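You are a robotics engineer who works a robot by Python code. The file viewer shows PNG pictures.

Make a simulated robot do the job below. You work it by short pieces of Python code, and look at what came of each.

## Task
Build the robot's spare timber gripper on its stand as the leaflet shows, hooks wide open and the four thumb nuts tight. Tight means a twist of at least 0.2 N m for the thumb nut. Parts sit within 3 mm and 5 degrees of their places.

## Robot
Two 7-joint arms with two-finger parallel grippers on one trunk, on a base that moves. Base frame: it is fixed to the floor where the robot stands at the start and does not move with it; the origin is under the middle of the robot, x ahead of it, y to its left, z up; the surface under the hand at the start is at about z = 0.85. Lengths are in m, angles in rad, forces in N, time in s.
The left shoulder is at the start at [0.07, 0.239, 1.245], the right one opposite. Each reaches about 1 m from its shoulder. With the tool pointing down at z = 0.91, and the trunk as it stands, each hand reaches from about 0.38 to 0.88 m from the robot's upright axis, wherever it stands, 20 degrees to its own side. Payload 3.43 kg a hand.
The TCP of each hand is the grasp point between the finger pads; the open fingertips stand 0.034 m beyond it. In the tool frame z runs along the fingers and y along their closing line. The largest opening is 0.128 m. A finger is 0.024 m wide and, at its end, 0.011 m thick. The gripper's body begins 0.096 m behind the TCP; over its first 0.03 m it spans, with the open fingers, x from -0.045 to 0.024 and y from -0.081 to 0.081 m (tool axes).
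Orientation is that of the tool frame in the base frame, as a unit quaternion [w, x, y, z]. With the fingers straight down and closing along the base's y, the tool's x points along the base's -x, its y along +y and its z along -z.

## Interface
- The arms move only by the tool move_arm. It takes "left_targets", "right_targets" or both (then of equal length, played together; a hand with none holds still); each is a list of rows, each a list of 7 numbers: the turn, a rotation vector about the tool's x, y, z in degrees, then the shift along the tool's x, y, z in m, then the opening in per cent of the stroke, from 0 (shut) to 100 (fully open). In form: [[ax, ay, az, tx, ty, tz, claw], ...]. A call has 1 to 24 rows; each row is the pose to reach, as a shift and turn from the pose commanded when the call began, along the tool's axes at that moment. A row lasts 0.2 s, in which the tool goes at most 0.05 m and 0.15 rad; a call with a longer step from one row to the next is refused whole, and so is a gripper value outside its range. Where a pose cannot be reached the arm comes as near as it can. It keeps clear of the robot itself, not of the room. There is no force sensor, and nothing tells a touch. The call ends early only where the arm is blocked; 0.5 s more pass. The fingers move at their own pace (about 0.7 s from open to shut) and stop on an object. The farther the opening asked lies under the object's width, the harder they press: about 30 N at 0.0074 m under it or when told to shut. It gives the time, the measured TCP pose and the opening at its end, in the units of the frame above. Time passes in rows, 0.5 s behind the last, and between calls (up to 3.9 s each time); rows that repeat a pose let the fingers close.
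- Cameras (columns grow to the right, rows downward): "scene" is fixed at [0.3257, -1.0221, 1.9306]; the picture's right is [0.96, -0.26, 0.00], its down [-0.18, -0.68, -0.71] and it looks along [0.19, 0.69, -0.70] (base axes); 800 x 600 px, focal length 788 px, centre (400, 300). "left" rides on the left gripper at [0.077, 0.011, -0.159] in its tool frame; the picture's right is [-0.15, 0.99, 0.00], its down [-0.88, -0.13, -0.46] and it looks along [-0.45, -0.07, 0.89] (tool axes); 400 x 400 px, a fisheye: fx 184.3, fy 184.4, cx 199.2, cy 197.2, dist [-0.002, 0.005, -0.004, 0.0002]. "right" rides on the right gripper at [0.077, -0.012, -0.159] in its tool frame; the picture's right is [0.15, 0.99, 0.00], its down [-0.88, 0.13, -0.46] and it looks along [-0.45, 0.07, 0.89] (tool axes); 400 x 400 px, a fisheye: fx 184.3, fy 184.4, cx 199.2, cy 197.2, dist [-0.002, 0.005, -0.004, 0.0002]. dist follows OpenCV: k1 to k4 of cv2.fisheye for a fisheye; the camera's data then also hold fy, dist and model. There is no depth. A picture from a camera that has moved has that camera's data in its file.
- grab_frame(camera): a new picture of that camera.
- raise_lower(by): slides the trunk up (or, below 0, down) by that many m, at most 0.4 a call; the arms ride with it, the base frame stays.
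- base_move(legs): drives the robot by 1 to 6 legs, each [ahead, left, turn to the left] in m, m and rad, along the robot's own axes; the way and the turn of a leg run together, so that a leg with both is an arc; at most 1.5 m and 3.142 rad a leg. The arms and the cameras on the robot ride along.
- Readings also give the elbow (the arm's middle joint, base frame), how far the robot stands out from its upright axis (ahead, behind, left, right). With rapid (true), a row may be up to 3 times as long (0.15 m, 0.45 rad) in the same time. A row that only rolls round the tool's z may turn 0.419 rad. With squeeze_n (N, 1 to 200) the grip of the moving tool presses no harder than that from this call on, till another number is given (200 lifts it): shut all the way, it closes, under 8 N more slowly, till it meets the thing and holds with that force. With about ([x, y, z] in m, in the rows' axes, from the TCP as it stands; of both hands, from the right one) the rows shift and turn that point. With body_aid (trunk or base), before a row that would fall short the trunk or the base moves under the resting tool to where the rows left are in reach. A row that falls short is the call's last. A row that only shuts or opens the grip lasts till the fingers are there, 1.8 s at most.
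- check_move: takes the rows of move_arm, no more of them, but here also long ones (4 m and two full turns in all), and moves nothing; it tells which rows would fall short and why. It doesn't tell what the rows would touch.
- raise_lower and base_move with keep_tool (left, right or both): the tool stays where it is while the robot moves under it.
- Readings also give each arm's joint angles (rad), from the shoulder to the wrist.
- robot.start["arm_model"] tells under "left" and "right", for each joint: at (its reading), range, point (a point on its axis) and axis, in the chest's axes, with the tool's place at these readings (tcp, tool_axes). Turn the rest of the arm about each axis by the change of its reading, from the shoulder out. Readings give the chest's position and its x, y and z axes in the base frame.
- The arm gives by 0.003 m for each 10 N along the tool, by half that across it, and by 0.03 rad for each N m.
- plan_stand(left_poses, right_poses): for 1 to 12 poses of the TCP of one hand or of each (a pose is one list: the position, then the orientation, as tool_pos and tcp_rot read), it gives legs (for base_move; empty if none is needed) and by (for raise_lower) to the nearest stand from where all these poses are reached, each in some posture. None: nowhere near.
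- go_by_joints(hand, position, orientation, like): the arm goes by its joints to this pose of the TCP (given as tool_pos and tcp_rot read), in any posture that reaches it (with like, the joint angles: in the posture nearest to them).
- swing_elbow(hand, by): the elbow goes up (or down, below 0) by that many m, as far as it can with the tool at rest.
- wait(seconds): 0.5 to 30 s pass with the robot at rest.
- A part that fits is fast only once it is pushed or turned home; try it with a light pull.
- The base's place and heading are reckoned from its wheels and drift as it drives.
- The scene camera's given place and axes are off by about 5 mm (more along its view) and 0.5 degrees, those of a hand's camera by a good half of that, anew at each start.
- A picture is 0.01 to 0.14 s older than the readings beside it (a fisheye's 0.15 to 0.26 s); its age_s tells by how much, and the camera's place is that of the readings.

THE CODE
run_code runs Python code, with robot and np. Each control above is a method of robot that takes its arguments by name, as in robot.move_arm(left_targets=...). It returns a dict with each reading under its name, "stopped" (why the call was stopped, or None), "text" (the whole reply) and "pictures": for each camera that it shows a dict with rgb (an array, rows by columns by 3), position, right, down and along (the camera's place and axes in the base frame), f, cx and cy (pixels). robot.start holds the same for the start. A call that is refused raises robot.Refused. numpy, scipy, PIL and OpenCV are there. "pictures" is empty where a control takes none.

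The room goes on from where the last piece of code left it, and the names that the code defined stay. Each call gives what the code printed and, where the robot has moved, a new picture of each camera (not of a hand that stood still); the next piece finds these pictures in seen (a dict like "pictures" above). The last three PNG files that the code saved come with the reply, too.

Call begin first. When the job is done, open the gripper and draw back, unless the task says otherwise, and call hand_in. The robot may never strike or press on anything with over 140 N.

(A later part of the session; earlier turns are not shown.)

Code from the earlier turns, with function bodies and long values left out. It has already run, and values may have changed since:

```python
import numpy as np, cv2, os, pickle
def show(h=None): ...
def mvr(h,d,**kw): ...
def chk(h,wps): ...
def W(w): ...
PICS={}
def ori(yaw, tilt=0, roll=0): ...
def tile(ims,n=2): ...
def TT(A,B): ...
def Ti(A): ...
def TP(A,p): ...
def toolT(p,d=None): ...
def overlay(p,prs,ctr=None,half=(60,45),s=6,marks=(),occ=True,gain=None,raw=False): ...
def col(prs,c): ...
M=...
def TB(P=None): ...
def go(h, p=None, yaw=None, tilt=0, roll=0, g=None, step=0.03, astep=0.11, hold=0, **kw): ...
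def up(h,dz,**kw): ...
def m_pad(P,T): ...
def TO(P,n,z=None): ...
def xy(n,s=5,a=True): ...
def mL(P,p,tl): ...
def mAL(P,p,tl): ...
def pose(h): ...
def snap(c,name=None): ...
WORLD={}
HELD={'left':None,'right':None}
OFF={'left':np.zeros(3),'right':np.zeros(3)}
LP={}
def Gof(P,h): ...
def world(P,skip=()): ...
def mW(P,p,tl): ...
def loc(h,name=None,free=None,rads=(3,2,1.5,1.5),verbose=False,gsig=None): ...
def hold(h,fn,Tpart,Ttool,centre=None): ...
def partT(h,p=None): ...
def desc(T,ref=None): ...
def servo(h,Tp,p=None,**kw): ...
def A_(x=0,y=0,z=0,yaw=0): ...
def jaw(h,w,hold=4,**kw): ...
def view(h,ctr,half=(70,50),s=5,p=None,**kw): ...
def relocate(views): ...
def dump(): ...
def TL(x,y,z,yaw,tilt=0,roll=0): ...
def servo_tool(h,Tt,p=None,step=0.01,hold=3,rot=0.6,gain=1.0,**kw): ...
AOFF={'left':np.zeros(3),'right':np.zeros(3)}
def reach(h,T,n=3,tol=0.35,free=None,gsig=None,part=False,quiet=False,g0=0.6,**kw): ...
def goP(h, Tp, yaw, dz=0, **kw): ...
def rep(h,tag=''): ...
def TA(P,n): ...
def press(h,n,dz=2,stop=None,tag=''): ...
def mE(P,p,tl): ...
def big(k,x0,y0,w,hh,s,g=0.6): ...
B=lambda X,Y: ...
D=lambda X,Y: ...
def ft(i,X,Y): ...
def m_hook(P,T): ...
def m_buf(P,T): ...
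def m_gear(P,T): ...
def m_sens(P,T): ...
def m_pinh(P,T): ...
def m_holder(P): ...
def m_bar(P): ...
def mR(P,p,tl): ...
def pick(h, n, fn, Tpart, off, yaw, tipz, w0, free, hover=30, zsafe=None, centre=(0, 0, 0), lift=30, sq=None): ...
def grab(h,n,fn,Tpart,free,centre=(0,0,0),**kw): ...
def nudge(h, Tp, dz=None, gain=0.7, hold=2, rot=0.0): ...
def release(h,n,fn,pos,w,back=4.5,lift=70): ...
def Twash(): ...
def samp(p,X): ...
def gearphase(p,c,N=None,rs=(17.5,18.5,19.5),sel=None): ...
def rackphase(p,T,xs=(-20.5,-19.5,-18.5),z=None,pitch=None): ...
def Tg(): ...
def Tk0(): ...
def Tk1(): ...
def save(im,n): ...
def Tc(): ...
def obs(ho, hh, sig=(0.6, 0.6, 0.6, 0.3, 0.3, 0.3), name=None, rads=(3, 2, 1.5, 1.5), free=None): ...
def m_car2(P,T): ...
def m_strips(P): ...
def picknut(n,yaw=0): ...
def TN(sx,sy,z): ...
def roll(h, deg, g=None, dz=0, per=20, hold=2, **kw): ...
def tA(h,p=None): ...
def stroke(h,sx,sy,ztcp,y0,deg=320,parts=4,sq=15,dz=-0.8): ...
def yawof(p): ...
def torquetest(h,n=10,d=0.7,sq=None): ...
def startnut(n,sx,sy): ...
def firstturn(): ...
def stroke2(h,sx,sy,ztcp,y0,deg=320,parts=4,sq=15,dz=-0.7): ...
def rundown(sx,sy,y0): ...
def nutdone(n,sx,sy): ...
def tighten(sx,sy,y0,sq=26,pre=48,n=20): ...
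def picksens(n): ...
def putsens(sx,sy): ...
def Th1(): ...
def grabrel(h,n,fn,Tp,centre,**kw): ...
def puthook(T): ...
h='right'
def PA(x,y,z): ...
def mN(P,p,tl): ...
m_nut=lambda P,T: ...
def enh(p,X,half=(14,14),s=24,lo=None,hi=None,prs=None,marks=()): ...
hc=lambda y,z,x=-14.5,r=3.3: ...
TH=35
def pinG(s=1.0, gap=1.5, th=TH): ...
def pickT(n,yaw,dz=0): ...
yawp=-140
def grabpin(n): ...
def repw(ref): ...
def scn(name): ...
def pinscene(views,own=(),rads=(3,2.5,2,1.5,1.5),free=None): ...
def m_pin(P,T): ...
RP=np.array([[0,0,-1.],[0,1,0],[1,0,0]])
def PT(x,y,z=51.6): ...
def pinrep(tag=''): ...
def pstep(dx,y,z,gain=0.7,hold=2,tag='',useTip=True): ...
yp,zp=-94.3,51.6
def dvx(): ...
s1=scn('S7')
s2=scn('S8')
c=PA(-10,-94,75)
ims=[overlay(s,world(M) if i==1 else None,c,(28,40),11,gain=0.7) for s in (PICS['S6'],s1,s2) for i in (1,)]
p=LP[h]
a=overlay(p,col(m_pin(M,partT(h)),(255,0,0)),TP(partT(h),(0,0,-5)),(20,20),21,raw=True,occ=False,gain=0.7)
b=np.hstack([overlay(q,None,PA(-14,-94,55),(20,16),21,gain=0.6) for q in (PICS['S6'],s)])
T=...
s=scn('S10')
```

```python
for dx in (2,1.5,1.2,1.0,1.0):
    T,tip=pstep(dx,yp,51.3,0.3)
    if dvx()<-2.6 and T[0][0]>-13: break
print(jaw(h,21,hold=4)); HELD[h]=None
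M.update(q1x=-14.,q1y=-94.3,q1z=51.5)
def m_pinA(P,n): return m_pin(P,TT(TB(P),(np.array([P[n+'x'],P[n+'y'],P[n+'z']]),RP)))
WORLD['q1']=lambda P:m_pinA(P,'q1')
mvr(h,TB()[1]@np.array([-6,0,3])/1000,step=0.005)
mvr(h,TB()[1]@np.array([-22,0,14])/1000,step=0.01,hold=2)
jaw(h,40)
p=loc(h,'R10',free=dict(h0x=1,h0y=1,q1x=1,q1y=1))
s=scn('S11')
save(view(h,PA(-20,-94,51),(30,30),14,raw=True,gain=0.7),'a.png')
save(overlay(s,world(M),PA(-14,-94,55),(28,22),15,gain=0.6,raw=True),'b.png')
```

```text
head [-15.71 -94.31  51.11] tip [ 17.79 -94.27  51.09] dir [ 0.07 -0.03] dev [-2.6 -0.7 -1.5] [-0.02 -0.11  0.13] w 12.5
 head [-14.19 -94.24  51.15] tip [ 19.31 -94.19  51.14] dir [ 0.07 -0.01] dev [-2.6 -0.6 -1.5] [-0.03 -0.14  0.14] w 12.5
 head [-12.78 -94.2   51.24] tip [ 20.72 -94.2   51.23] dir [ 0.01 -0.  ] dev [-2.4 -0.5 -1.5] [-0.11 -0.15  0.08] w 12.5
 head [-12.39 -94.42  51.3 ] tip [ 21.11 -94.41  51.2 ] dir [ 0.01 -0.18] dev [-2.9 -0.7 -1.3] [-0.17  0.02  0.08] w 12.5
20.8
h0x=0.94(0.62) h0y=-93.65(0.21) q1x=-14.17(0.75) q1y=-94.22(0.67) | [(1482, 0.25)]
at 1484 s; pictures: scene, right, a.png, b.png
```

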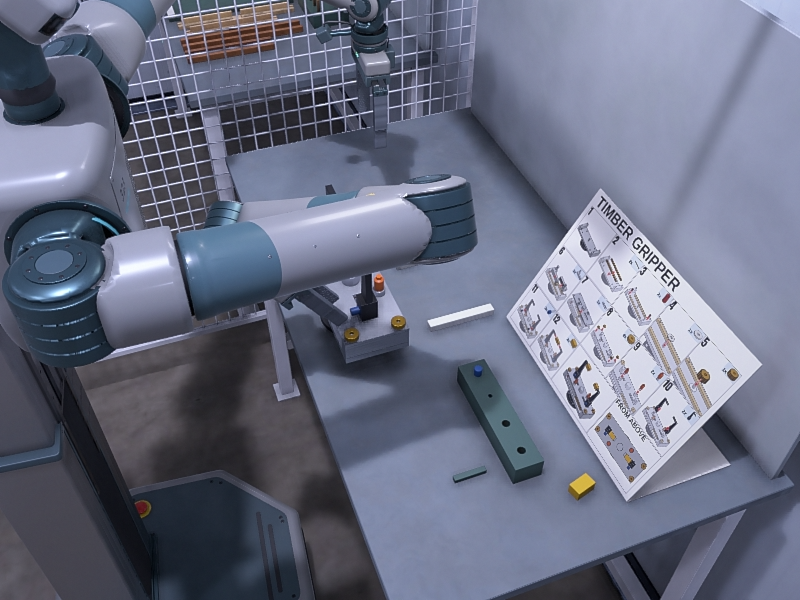

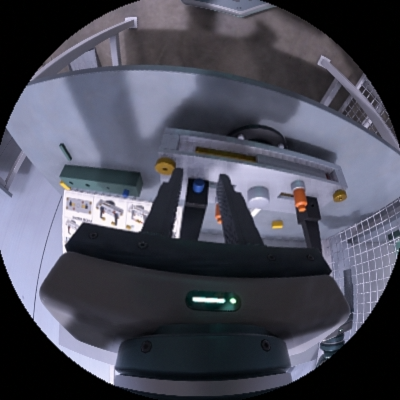

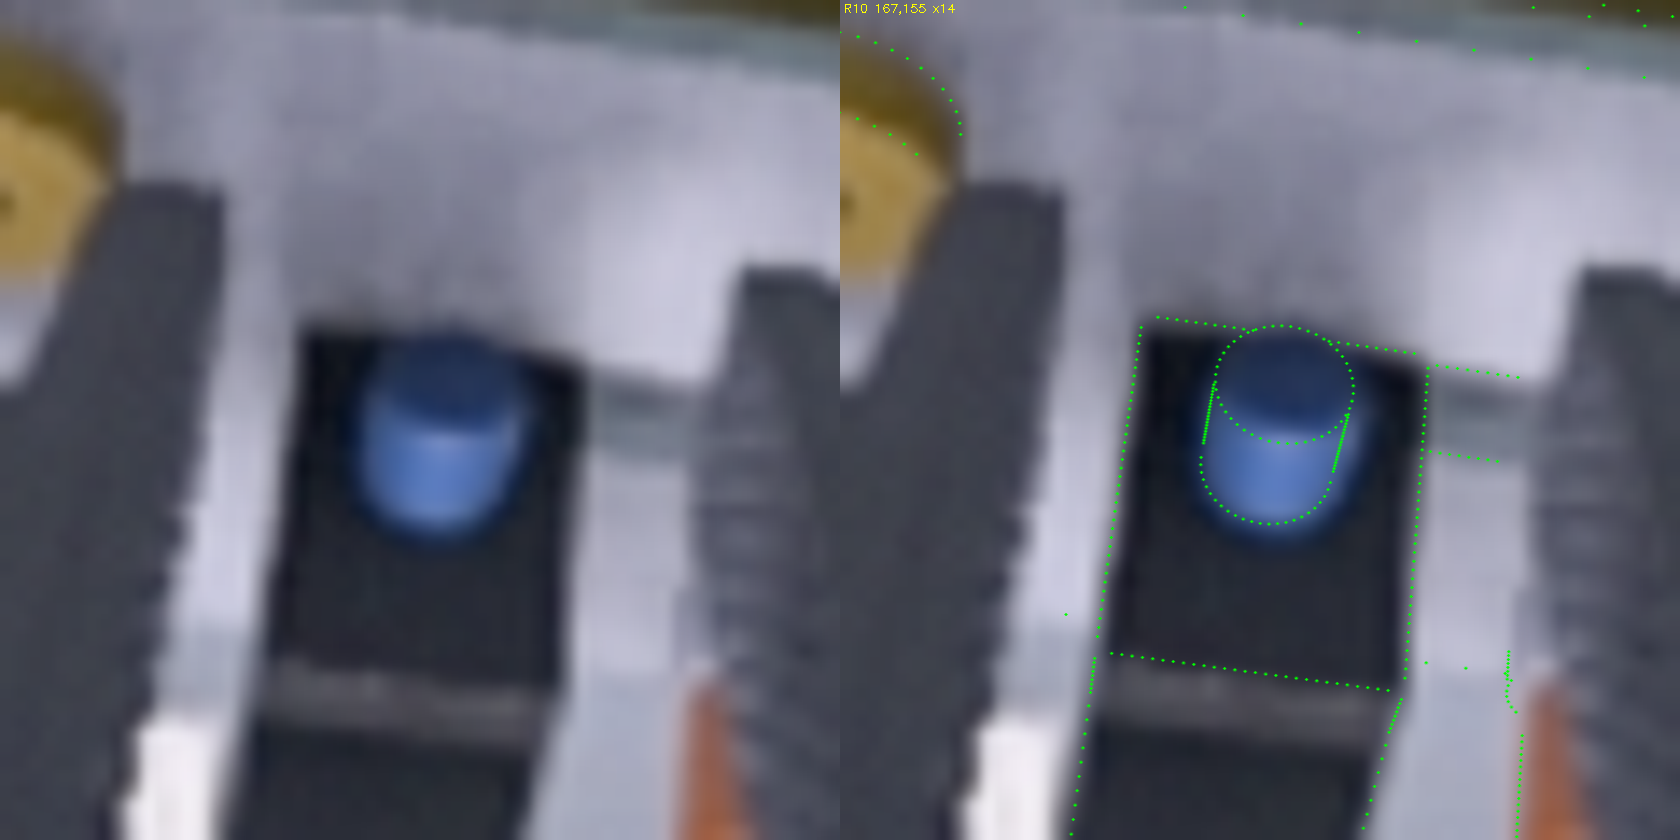

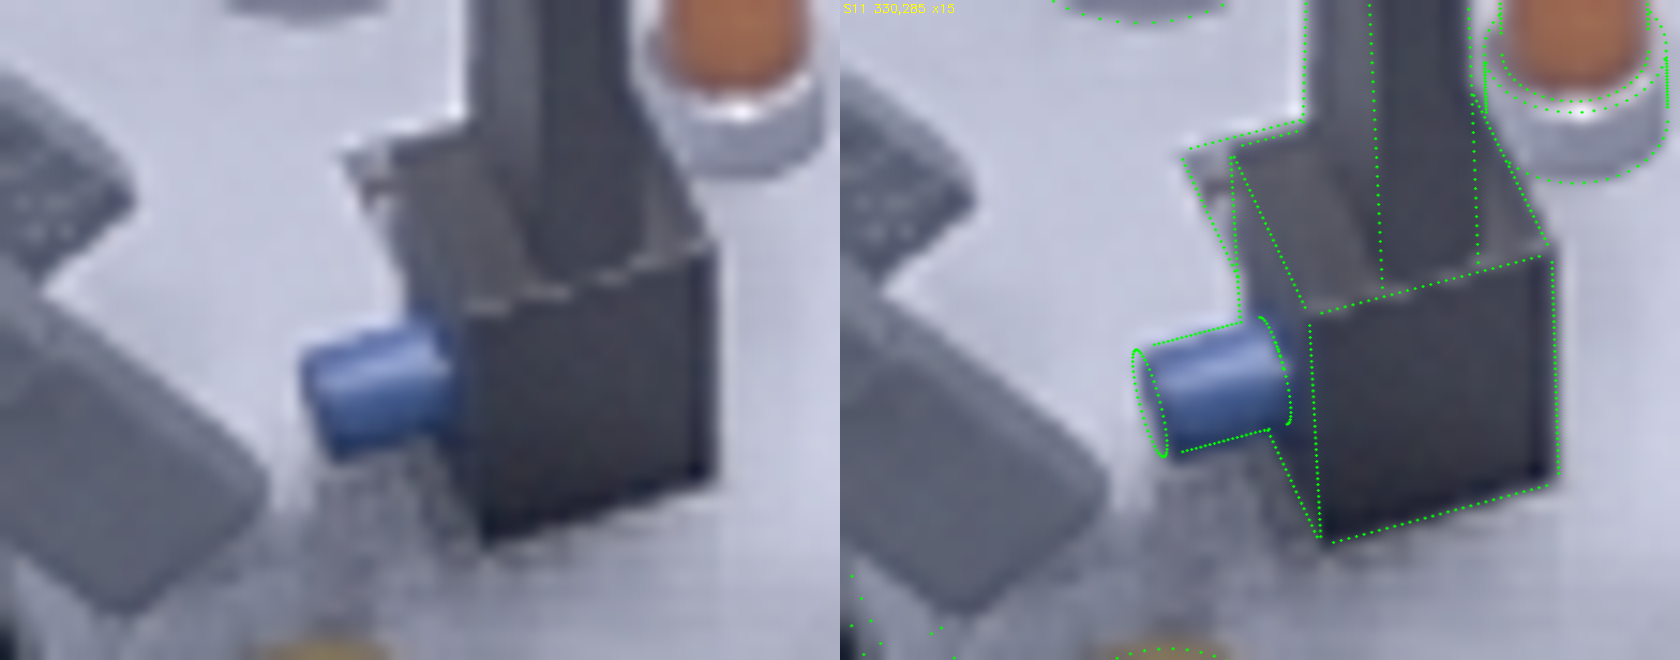

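```python
dump()
go(h,PA(-84,-100,150),5.5,tilt=15,step=0.02,g=W(0.028))
go(h,(470,-240,1080),5.5,tilt=0)
go(h,(620,-240,1060),yawp,tilt=0)
T=pickT('q0',yawp,90); go(h,T[0],yawp,tilt=TH-90,astep=0.09,hold=2); show(h)
p=loc(h); print(p['dev'],p['adev'])
T=pickT('q0',yawp,25); go(h,T[0],yawp,tilt=TH-90,step=0.015,hold=3); show(h)
p=loc(h,free=xy('q0',0.7,False)); print(p['dev'],p['adev'])
OFF[h]=LP[h]['dev'].copy(); AOFF[h]=LP[h]['adev']*0.6
reach(h,pickT('q0',yawp,6),2)
reach(h,pickT('q0',yawp,0),3,tol=0.4)
show(h)
p=loc(h,free=xy('q0',0.5,False))
Tq=TO(M,'q0',M['tz']+M['hoh']); G=TT(Ti(toolT(p)),Tq); print(G[0],G[1][:,2],'wanted',pinG()[0],pinG()[1][:,2])
save(view(h,Tq[0],(45,40),10,raw=True),'a.png')
```

```text
right [ 0.6524 -0.2307  1.0111] rpy [   0.09   54.91 -139.76] w 0.0275 q [1.134, 0.883, -1.632, 2.185, -2.852, 0.745, 1.073] elb [0.3974, -0.6681, 1.2182] stop None t 1494.6
[-2.8039 -1.1201  0.3087] [-0.2725  0.2179  0.1641]
right [ 0.6505 -0.2309  0.9426] rpy [   0.22   54.83 -139.74] w 0.0275 q [0.789, 0.84, -1.353, 2.072, -2.862, 0.698, 0.841] elb [0.3535, -0.6564, 1.1289] stop None t 1496.3
q0x=670.21(0.32) q0y=-215.09(0.33) | [(1006, 0.23)]
[-3.322  -1.4643 -2.1267] [-0.1362 -0.1015  0.1833]
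 err [0.58 0.62 0.88] [-0.16 -0.07  0.15] dev [-2.7 -0.8 -1.2] [-0.26 -0.15  0.29]
 err [0.45 0.59 1.07] [-0.13 -0.05  0.15] dev [-2.4 -0.4 -0.3] [-0.29 -0.16  0.35]
 err [-0.23 -0.04 -0.16] [-0.15 -0.04  0.12] dev [-2.8 -0.6 -0.9] [-0.37 -0.17  0.38]
right [ 0.6558 -0.2302  0.9209] rpy [   0.14   54.85 -139.9 ] w 0.0275 q [0.688, 0.806, -1.258, 2.018, -2.845, 0.675, 0.747] elb [0.3402, -0.6449, 1.0983] stop None t 1499.2
q0x=670.26(0.26) q0y=-215.01(0.28) | [(906, 0.25)]
[-12.575    0.1107  35.4482] [ 0.8185  0.0026 -0.5745] wanted [-12.8997   0.      35.3302] [ 0.8192 -0.     -0.5736]
at 1499 s; pictures: scene, right, a.png
```

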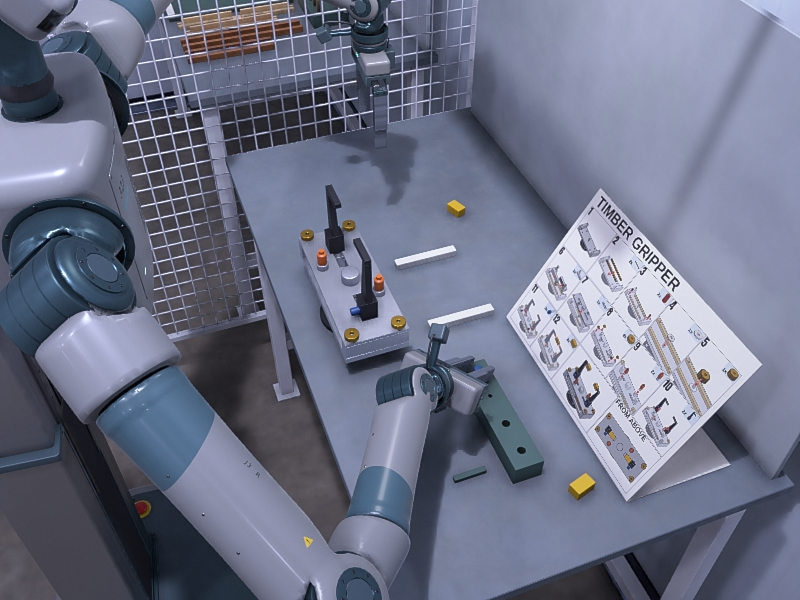

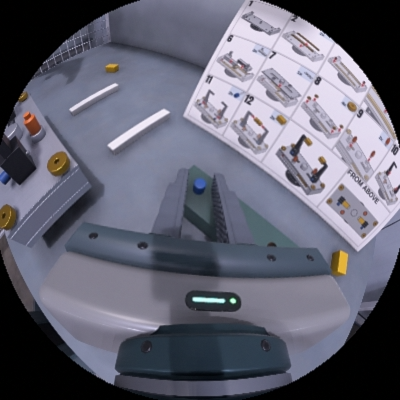

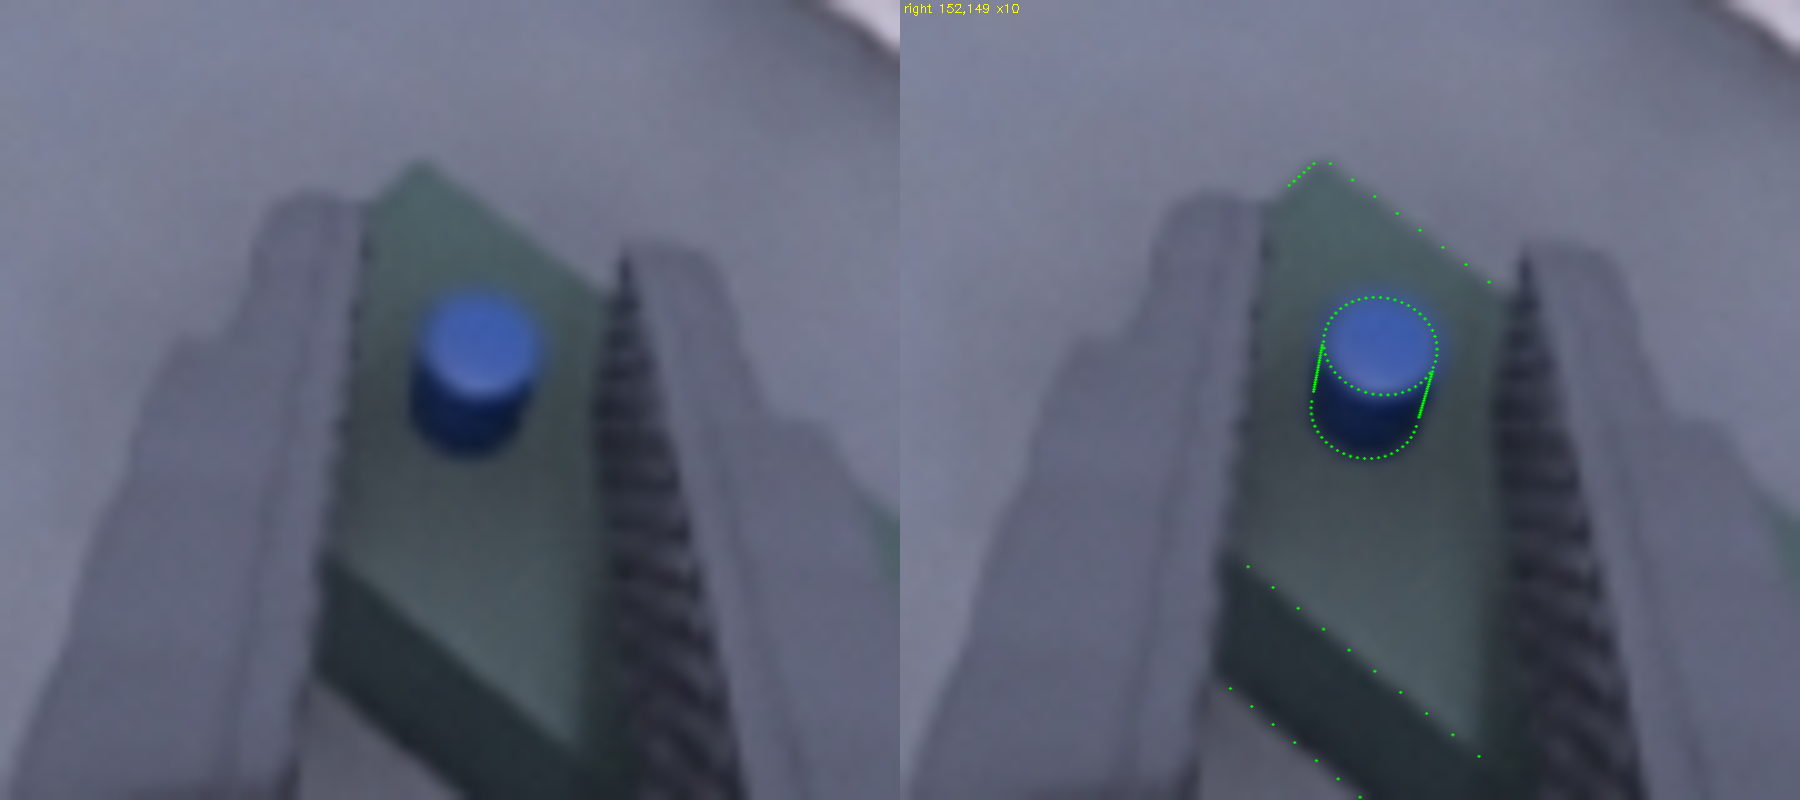

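```python
Tq=grabpin('q0')
repw(Tq)
for dz in (3,4,6,7,7,7,8):
    nudge(h,Tq,dz,gain=0.6); p=repw(Tq)
show(h)
up(h,45,step=0.02)
go(h,(660,-290,1060),yawp,tilt=-30)
go(h,(680,-320,1100),yawp,tilt=0)
go(h,(700,-340,1120),-5,tilt=0)
go(h,(715,-380,1200),-5,tilt=35,hold=3); show(h)
p=loc(h,'Q5'); s=scn('S12'); s['occ']=[]
s['su']=0.6; s['sv']=-0.2
P,mod=pinscene([s],rads=(1.5,1.2,1.2,1.2),free=dict(pt=2,ql=2,qs=0.5))
save(overlay(s,mod(P,s,None),TP(partT(h),(0,0,-12)),(30,20),14,raw=True),'a.png')
save(overlay(p,mod(P,p,toolT(p)),partT(h)[0],(20,20),21,raw=True,occ=False),'b.png')
```

```text
w 12.6
[-0.6   0.3  -0.34] axis [-0.1  -0.19] dev [-3.4 -0.4 -1.3] w 12.6
[0.56 0.72 2.86] axis [-0.1  -0.24] dev [-2.6  0.2 -1.1] w 12.6
[0.45 0.38 6.58] axis [ 0.09 -0.19] dev [-2.3  0.3 -1.4] w 12.6
[ 0.56  0.71 12.07] axis [-0.07 -0.2 ] dev [-2.   0.9 -1.9] w 12.6
[-0.14  0.68 20.09] axis [-0.15 -0.2 ] dev [-2.4  1.3 -0.9] w 12.6
[ 0.19 -0.32 26.08] axis [-0.09 -0.28] dev [-2.1  0.6 -1.9] w 12.6
[ 0.38 -0.84 33.4 ] axis [-0.07 -0.3 ] dev [-1.8 -0.1 -1.6] w 12.6
[-0.92  0.12 40.43] axis [-0.07 -0.3 ] dev [-2.9  0.4 -2.6] w 12.6
right [ 0.6537 -0.2295  0.9606] rpy [  -0.21   55.08 -140.73] w 0.0126 q [0.646, 0.803, -1.117, 2.1, -2.737, 0.784, 0.641] elb [0.3335, -0.6451, 1.0988] stop None t 1506.9
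right [ 0.7141 -0.3792  1.1977] rpy [ -0.41 -35.07  -4.83] w 0.0126 q [1.506, 0.873, -1.325, 2.094, -2.101, 1.581, -1.897] elb [0.4254, -0.6652, 1.3299] stop None t 1517.6
su0=-0.23(0.37) sv0=0.84(0.28) pt=-0.14(1.26) ql=33.16(0.59) qs=2.98(0.15) | [(79, 0.18)]
at 1518 s; pictures: scene, right, a.png, b.png
```

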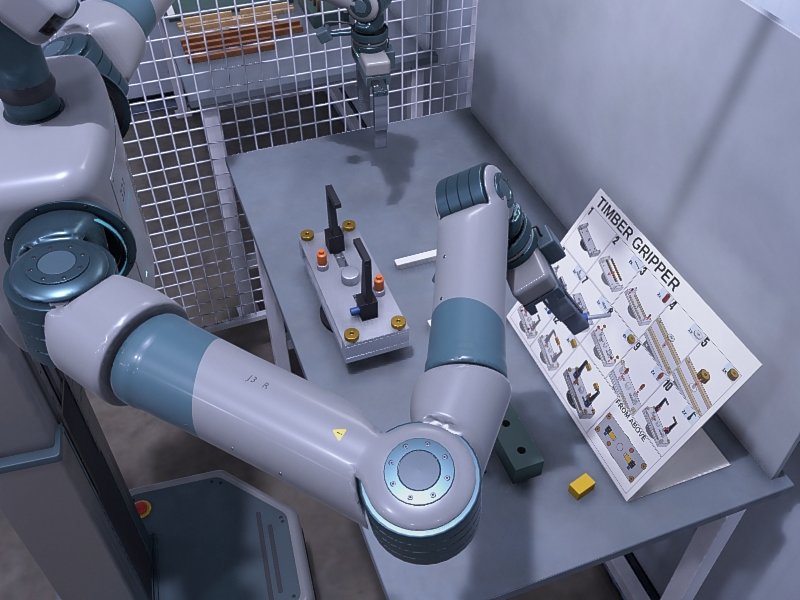

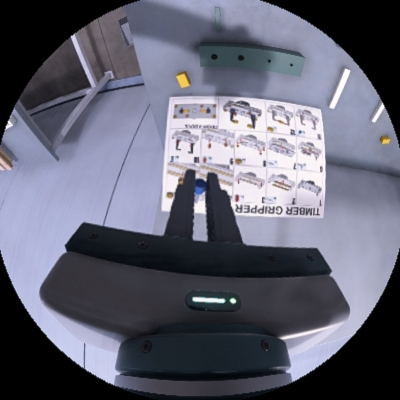

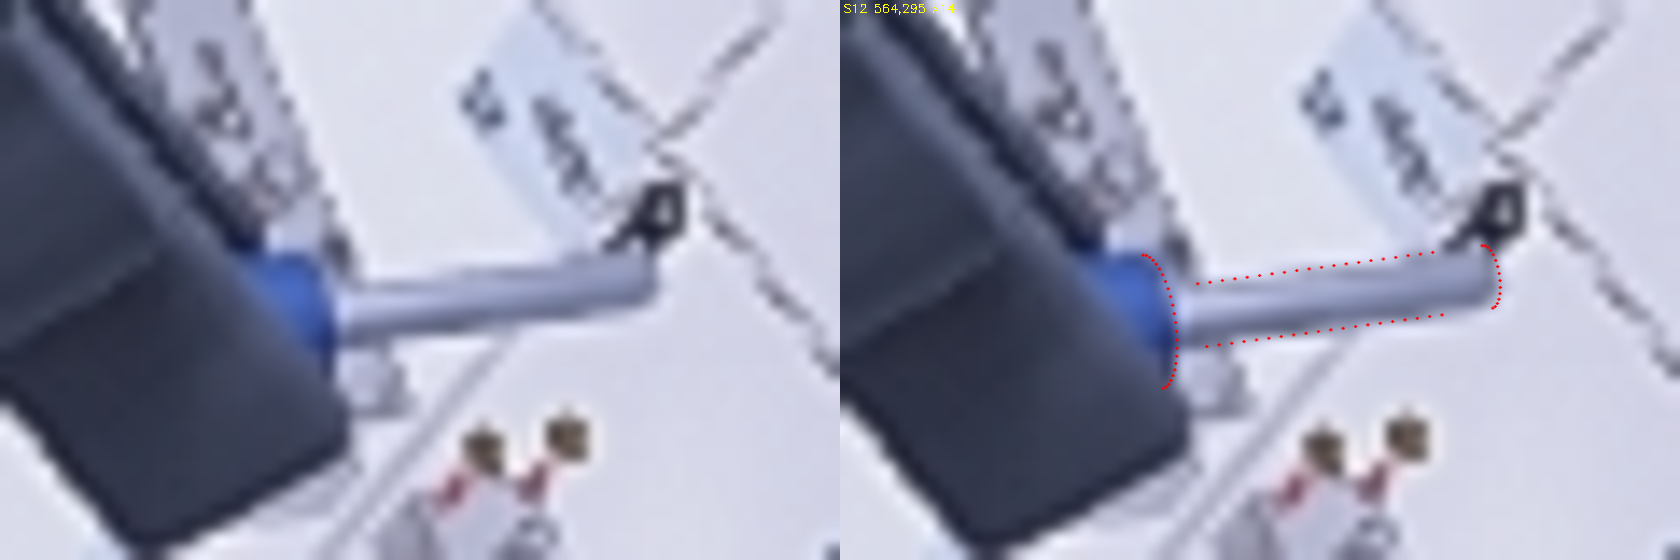

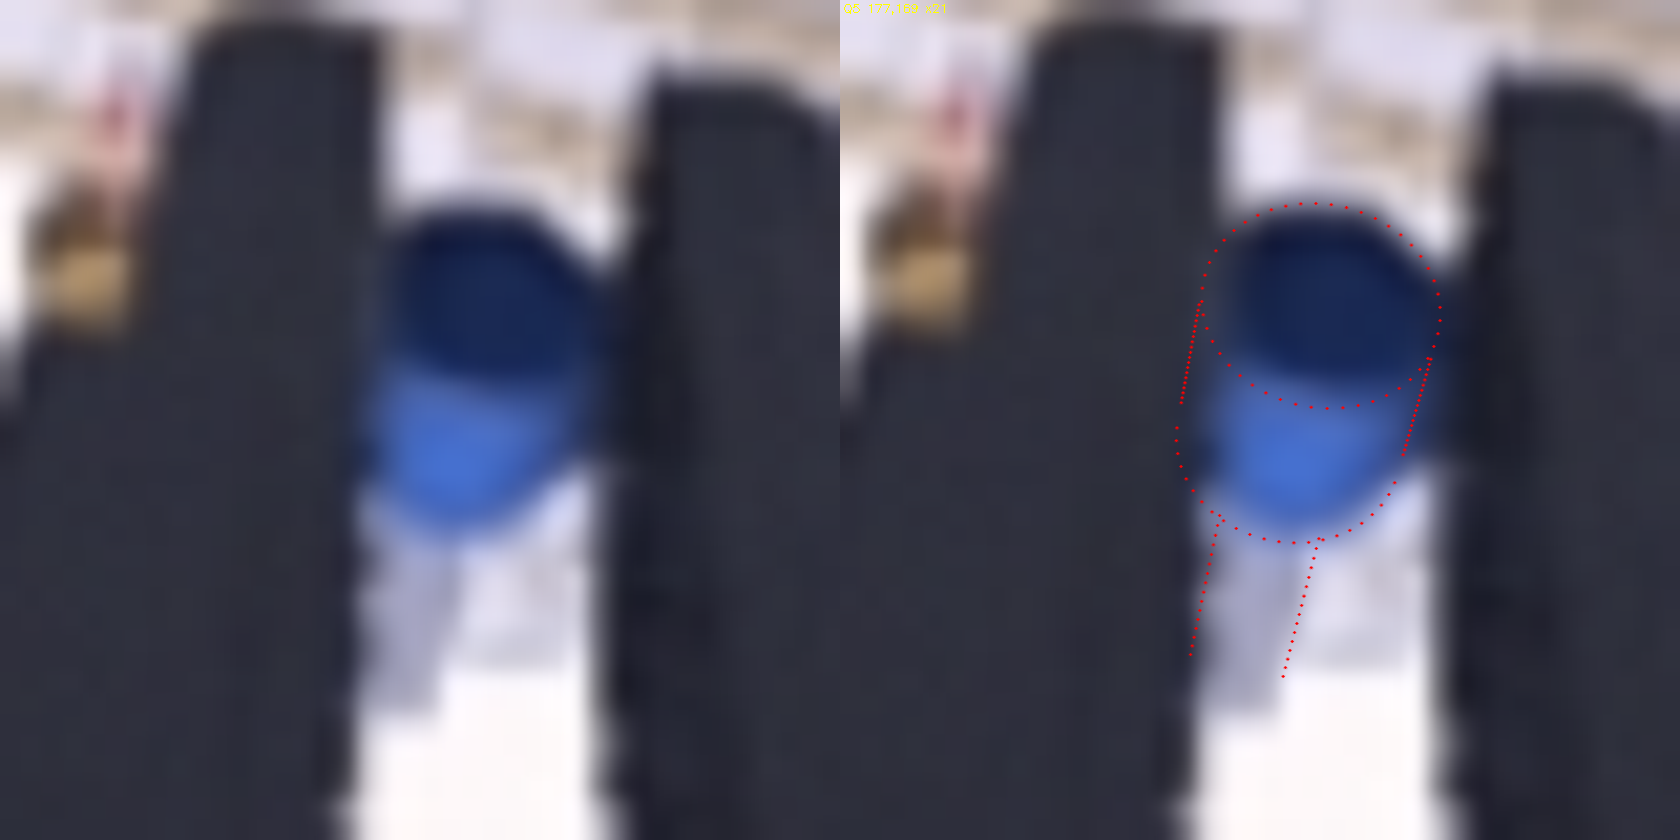

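```python
go(h,(620,-320,1130),5.5,tilt=0)
go(h,PA(-80,-200,190),5.5,tilt=0)
go(h,PA(-88,-110,160),5.5,tilt=15)
t=chk(h,[(PA(-88,0,150)/1000,ori(5.5,18)),(PA(-88,94,140)/1000,ori(5.5,22)),(PA(-86,94,110)/1000,ori(5.5,30)),(PA(-84,94,85)/1000,ori(5.5,35)),(PA(-83,94,73)/1000,ori(5.5,35)),(PA(-44,94,73)/1000,ori(5.5,35))]); print(t)
if t.startswith('every'):
    go(h,PA(-88,0,150),5.5,tilt=18); show(h)
    go(h,PA(-88,94,140),5.5,tilt=22); show(h)
    go(h,PA(-86,94,110),5.5,tilt=30,step=0.015,hold=3); show(h)
    pinrep()
    p=loc(h,'R11',free=dict(h1x=1,h1y=1))
    save(view(h,PA(-20,94,51),(45,45),10,raw=True,gain=0.7),'a.png')
```

```text
every row is in reach
right [0.4135 0.011  1.0486] rpy [ -0.06 -18.2    5.44] w 0.0126 q [1.534, -0.155, -1.714, 2.185, -1.929, 1.681, -0.892] elb [0.545, -0.2619, 1.3077] stop None t 1524.2
right [0.4067 0.1062 1.0395] rpy [ -0.32 -22.27   5.76] w 0.0126 q [1.531, -0.377, -1.744, 1.932, -1.972, 1.677, -0.92] elb [0.514, -0.1705, 1.3055] stop None t 1525.6
right [0.4085 0.1058 1.0095] rpy [ -0.45 -29.81   5.67] w 0.0126 q [1.447, -0.412, -1.836, 1.948, -2.15, 1.766, -0.859] elb [0.5042, -0.1579, 1.2757] stop None t 1526.9
 head [-57.2   94.01  82.47] tip [-23.83  94.01  79.51] dir [-0.01 -5.05] dev [ 0.2  0.1 -3.1] [-0.34 -0.03  0.03] w 12.6
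h1x=0.26(0.86) h1y=93.69(0.40) | [(1421, 0.26)]
at 1527 s; pictures: scene, right, a.png
```

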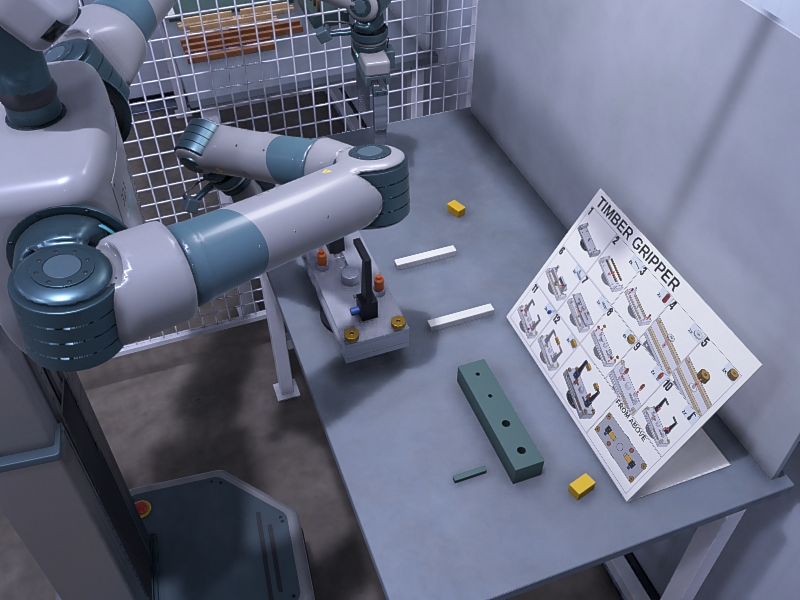

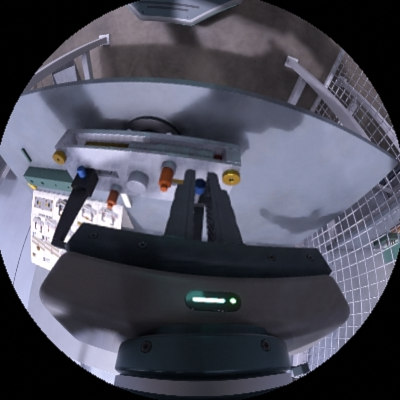

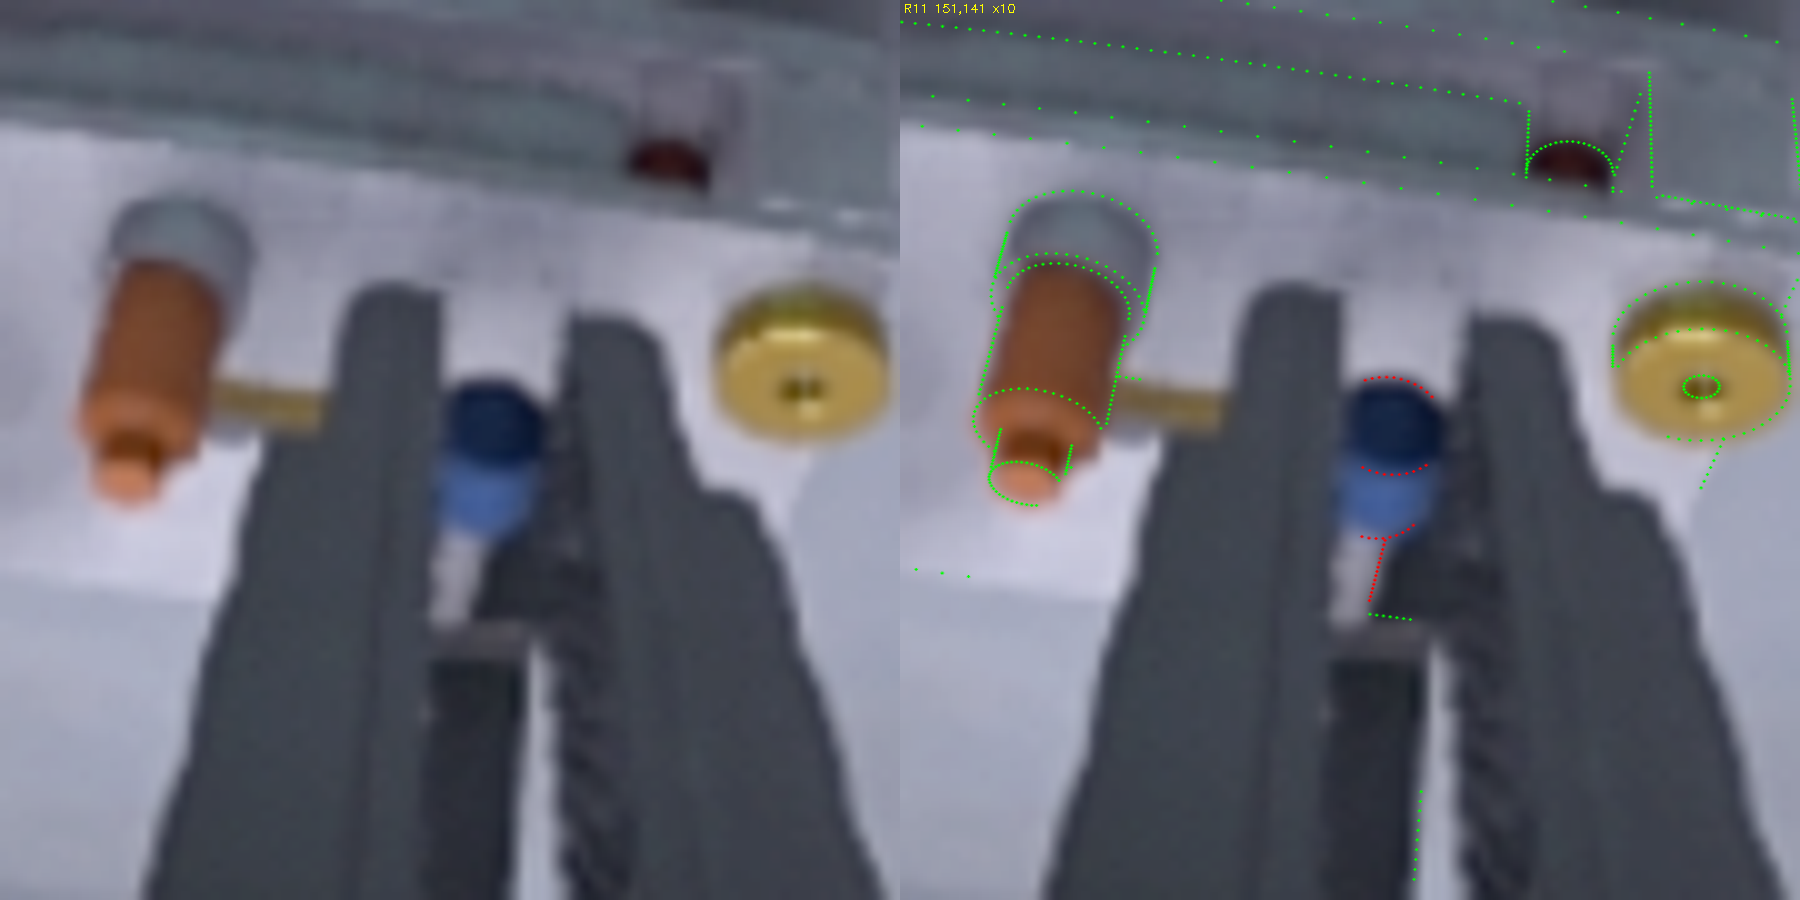

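```python
yp,zp=93.7,51.55
OFF[h]=LP[h]['dev'].copy(); AOFF[h]=LP[h]['adev']*0.6
servo(h,PT(-55,yp,62),step=0.01); T,tip=pinrep(); show(h)
servo(h,PT(-53,yp,zp),step=0.006); T,tip=pinrep(); show(h)
T,tip=pstep(0.7*(-17.8-tip[0]),yp,zp,0.8,3)
T,tip=pstep(0.7*(-17.3-tip[0]),yp,zp,0.6,3)
p=loc(h,free=dict(h1y=0.5))
save(overlay(p,col(m_pin(M,partT(h)),(255,0,0))+hc(yp,zp)+m_hook(M,TA(M,'h1')),TP(partT(h),(0,0,-15)),(25,25),17,raw=True,occ=False,gain=0.7),'b.png')
```

```text
head [-55.29  93.14  62.6 ] tip [-21.79  93.14  62.6 ] dir [0.01 0.01] dev [-0.1 -0.6 -2.5] [-0.02 -0.02  0.04] w 12.6
right [0.4085 0.1035 0.9858] rpy [  0.37 -35.11   5.27] w 0.0126 q [1.319, -0.41, -1.88, 1.95, -2.33, 1.874, -0.876] elb [0.4969, -0.157, 1.2242] stop None t 1528.2
 head [-52.58  94.76  51.44] tip [-19.08  94.75  51.44] dir [-0.03 -0.01] dev [ 0.3  0.4 -2.6] [0.15 0.02 0.  ] w 12.6
right [0.4104 0.1062 0.9765] rpy [  0.37 -35.11   5.27] w 0.0126 q [1.309, -0.41, -1.902, 1.929, -2.346, 1.854, -0.878] elb [0.4943, -0.1595, 1.2218] stop None t 1529.4
 head [-52.36  94.33  51.43] tip [-18.86  94.3   51.43] dir [-0.05 -0.  ] dev [-0.3  0.8 -2.8] [ 0.16  0.01 -0.02] w 12.6
 head [-51.67  93.04  51.12] tip [-18.17  93.01  51.11] dir [-0.04 -0.01] dev [-0.7 -0.1 -3.1] [ 0.13  0.02 -0.01] w 12.6
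h1y=93.64(0.44) | [(1199, 0.3)]
at 1531 s; pictures: scene, right, b.png
```

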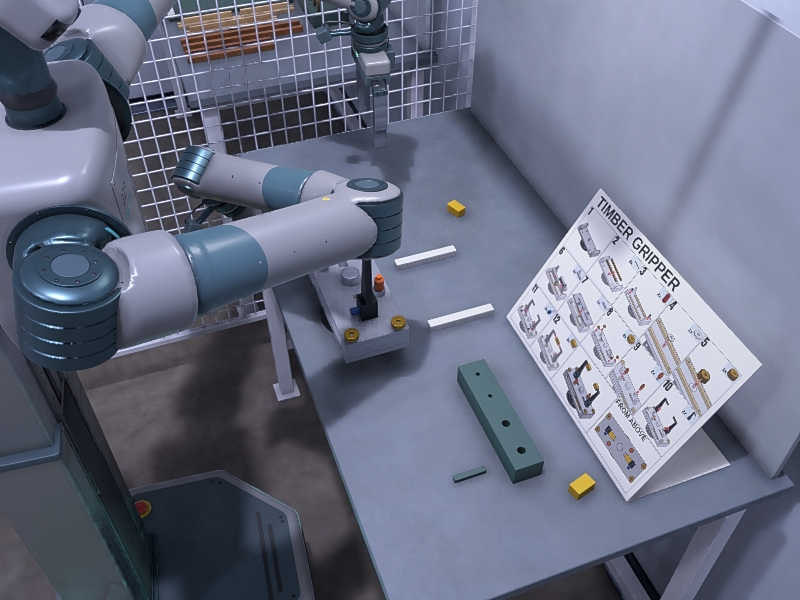

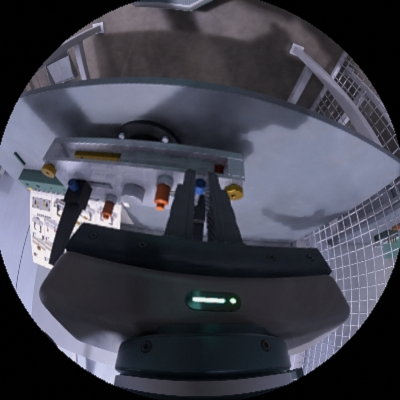

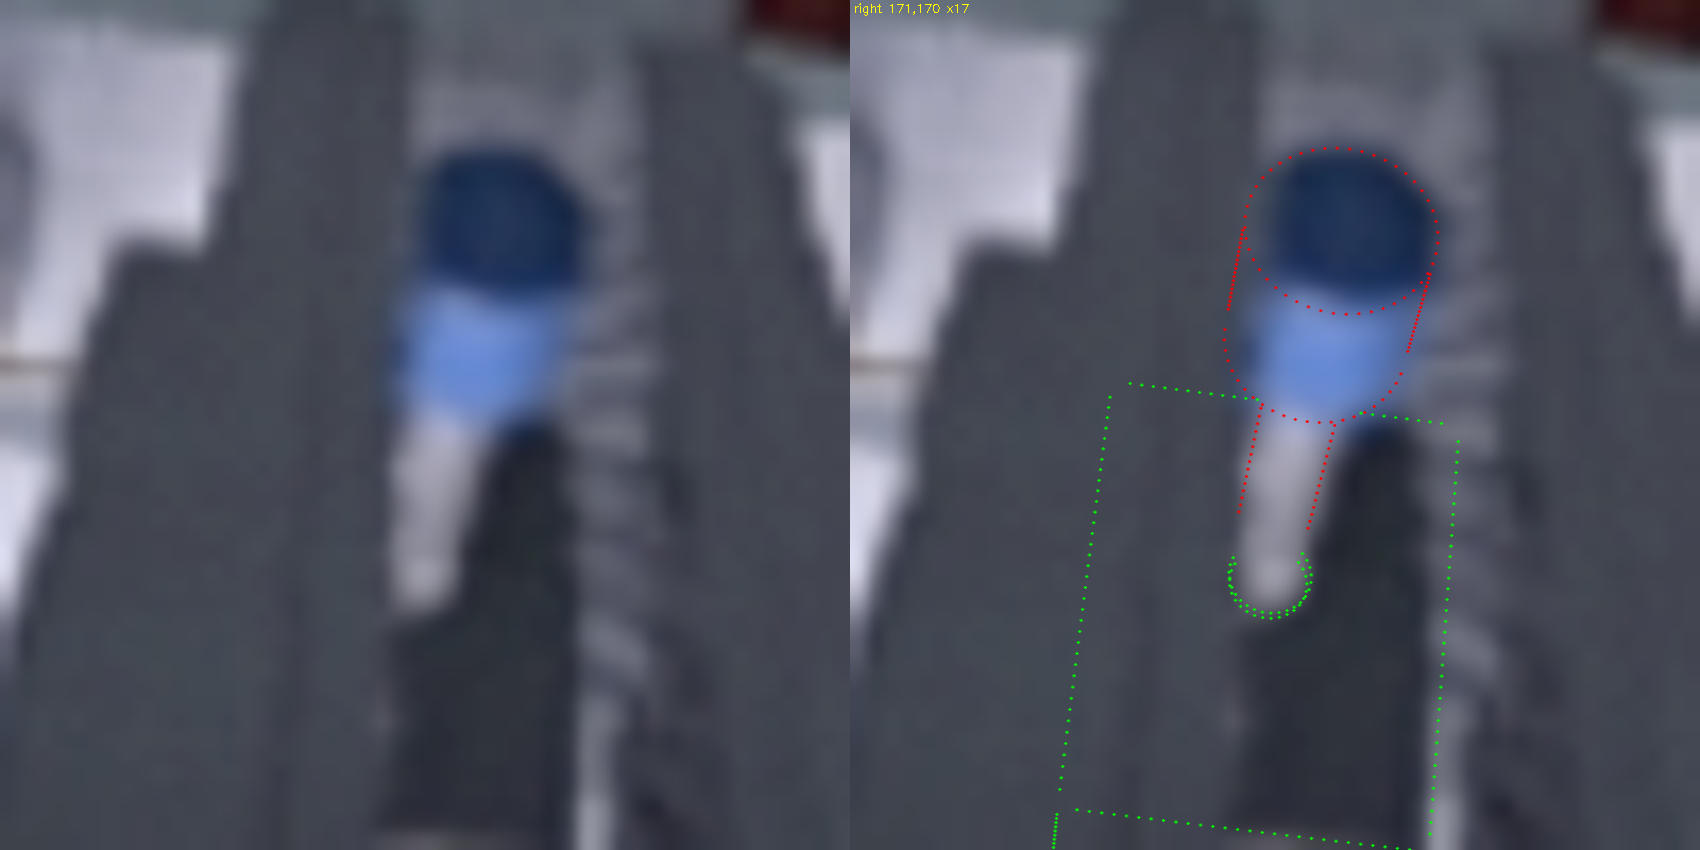

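```python
for dx in (1.2,1.2,1.2,1.2,1.3,1.5,1.5,1.5,1.5,2):
    T,tip=pstep(dx,yp,zp,0.45)
    if dvx()<-3.2: break
p=LP[h]
save(overlay(p,col(m_pin(M,partT(h)),(255,0,0))+hc(yp,zp),TP(partT(h),(0,0,-15)),(20,20),21,raw=True,occ=False,gain=0.7),'b.png')
```

```text
head [-50.57  93.57  51.24] tip [-17.07  93.52  51.23] dir [-0.08 -0.01] dev [-0.8  0.1 -3.2] [ 0.14  0.01 -0.05] w 12.6
 head [-49.16  93.86  51.36] tip [-15.66  93.86  51.35] dir [-0.01 -0.02] dev [-0.6  0.3 -3.2] [0.14 0.02 0.02] w 12.6
 head [-47.88  94.05  52.28] tip [-14.38  94.01  52.28] dir [-0.06 -0.01] dev [-0.5  0.6 -2.4] [ 0.13  0.01 -0.03] w 12.6
 head [-47.43  93.21  51.63] tip [-13.93  93.2   51.61] dir [-0.01 -0.02] dev [-1.3 -0.1 -2.7] [0.14 0.03 0.02] w 12.6
 head [-45.6   93.55  50.92] tip [-12.1   93.53  50.92] dir [-0.03  0.  ] dev [-0.8  0.  -3.4] [ 0.12 -0.   -0.  ] w 12.6
 head [-44.45  93.5   51.75] tip [-10.95  93.5   51.66] dir [-0.   -0.15] dev [-1.1 -0.1 -2.8] [0.1  0.15 0.03] w 12.6
 head [-42.78  93.2   51.89] tip [-9.28 93.21 51.83] dir [ 0.01 -0.11] dev [-0.9 -0.5 -2.6] [0.13 0.11 0.05] w 12.6
 head [-41.43  93.59  51.71] tip [-7.93 93.58 51.68] dir [-0.01 -0.04] dev [-1.1 -0.4 -2.7] [0.13 0.05 0.02] w 12.6
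 head [-39.8   93.9   51.61] tip [-6.3  93.87 51.6 ] dir [-0.05 -0.02] dev [-1.  -0.1 -2.8] [ 0.12  0.02 -0.01] w 12.6
 head [-38.04  94.04  51.51] tip [-4.54 93.94 51.5 ] dir [-0.17 -0.02] dev [-1.2  0.2 -2.8] [ 0.07  0.02 -0.14] w 12.6
at 1538 s; pictures: scene, right, b.png
```

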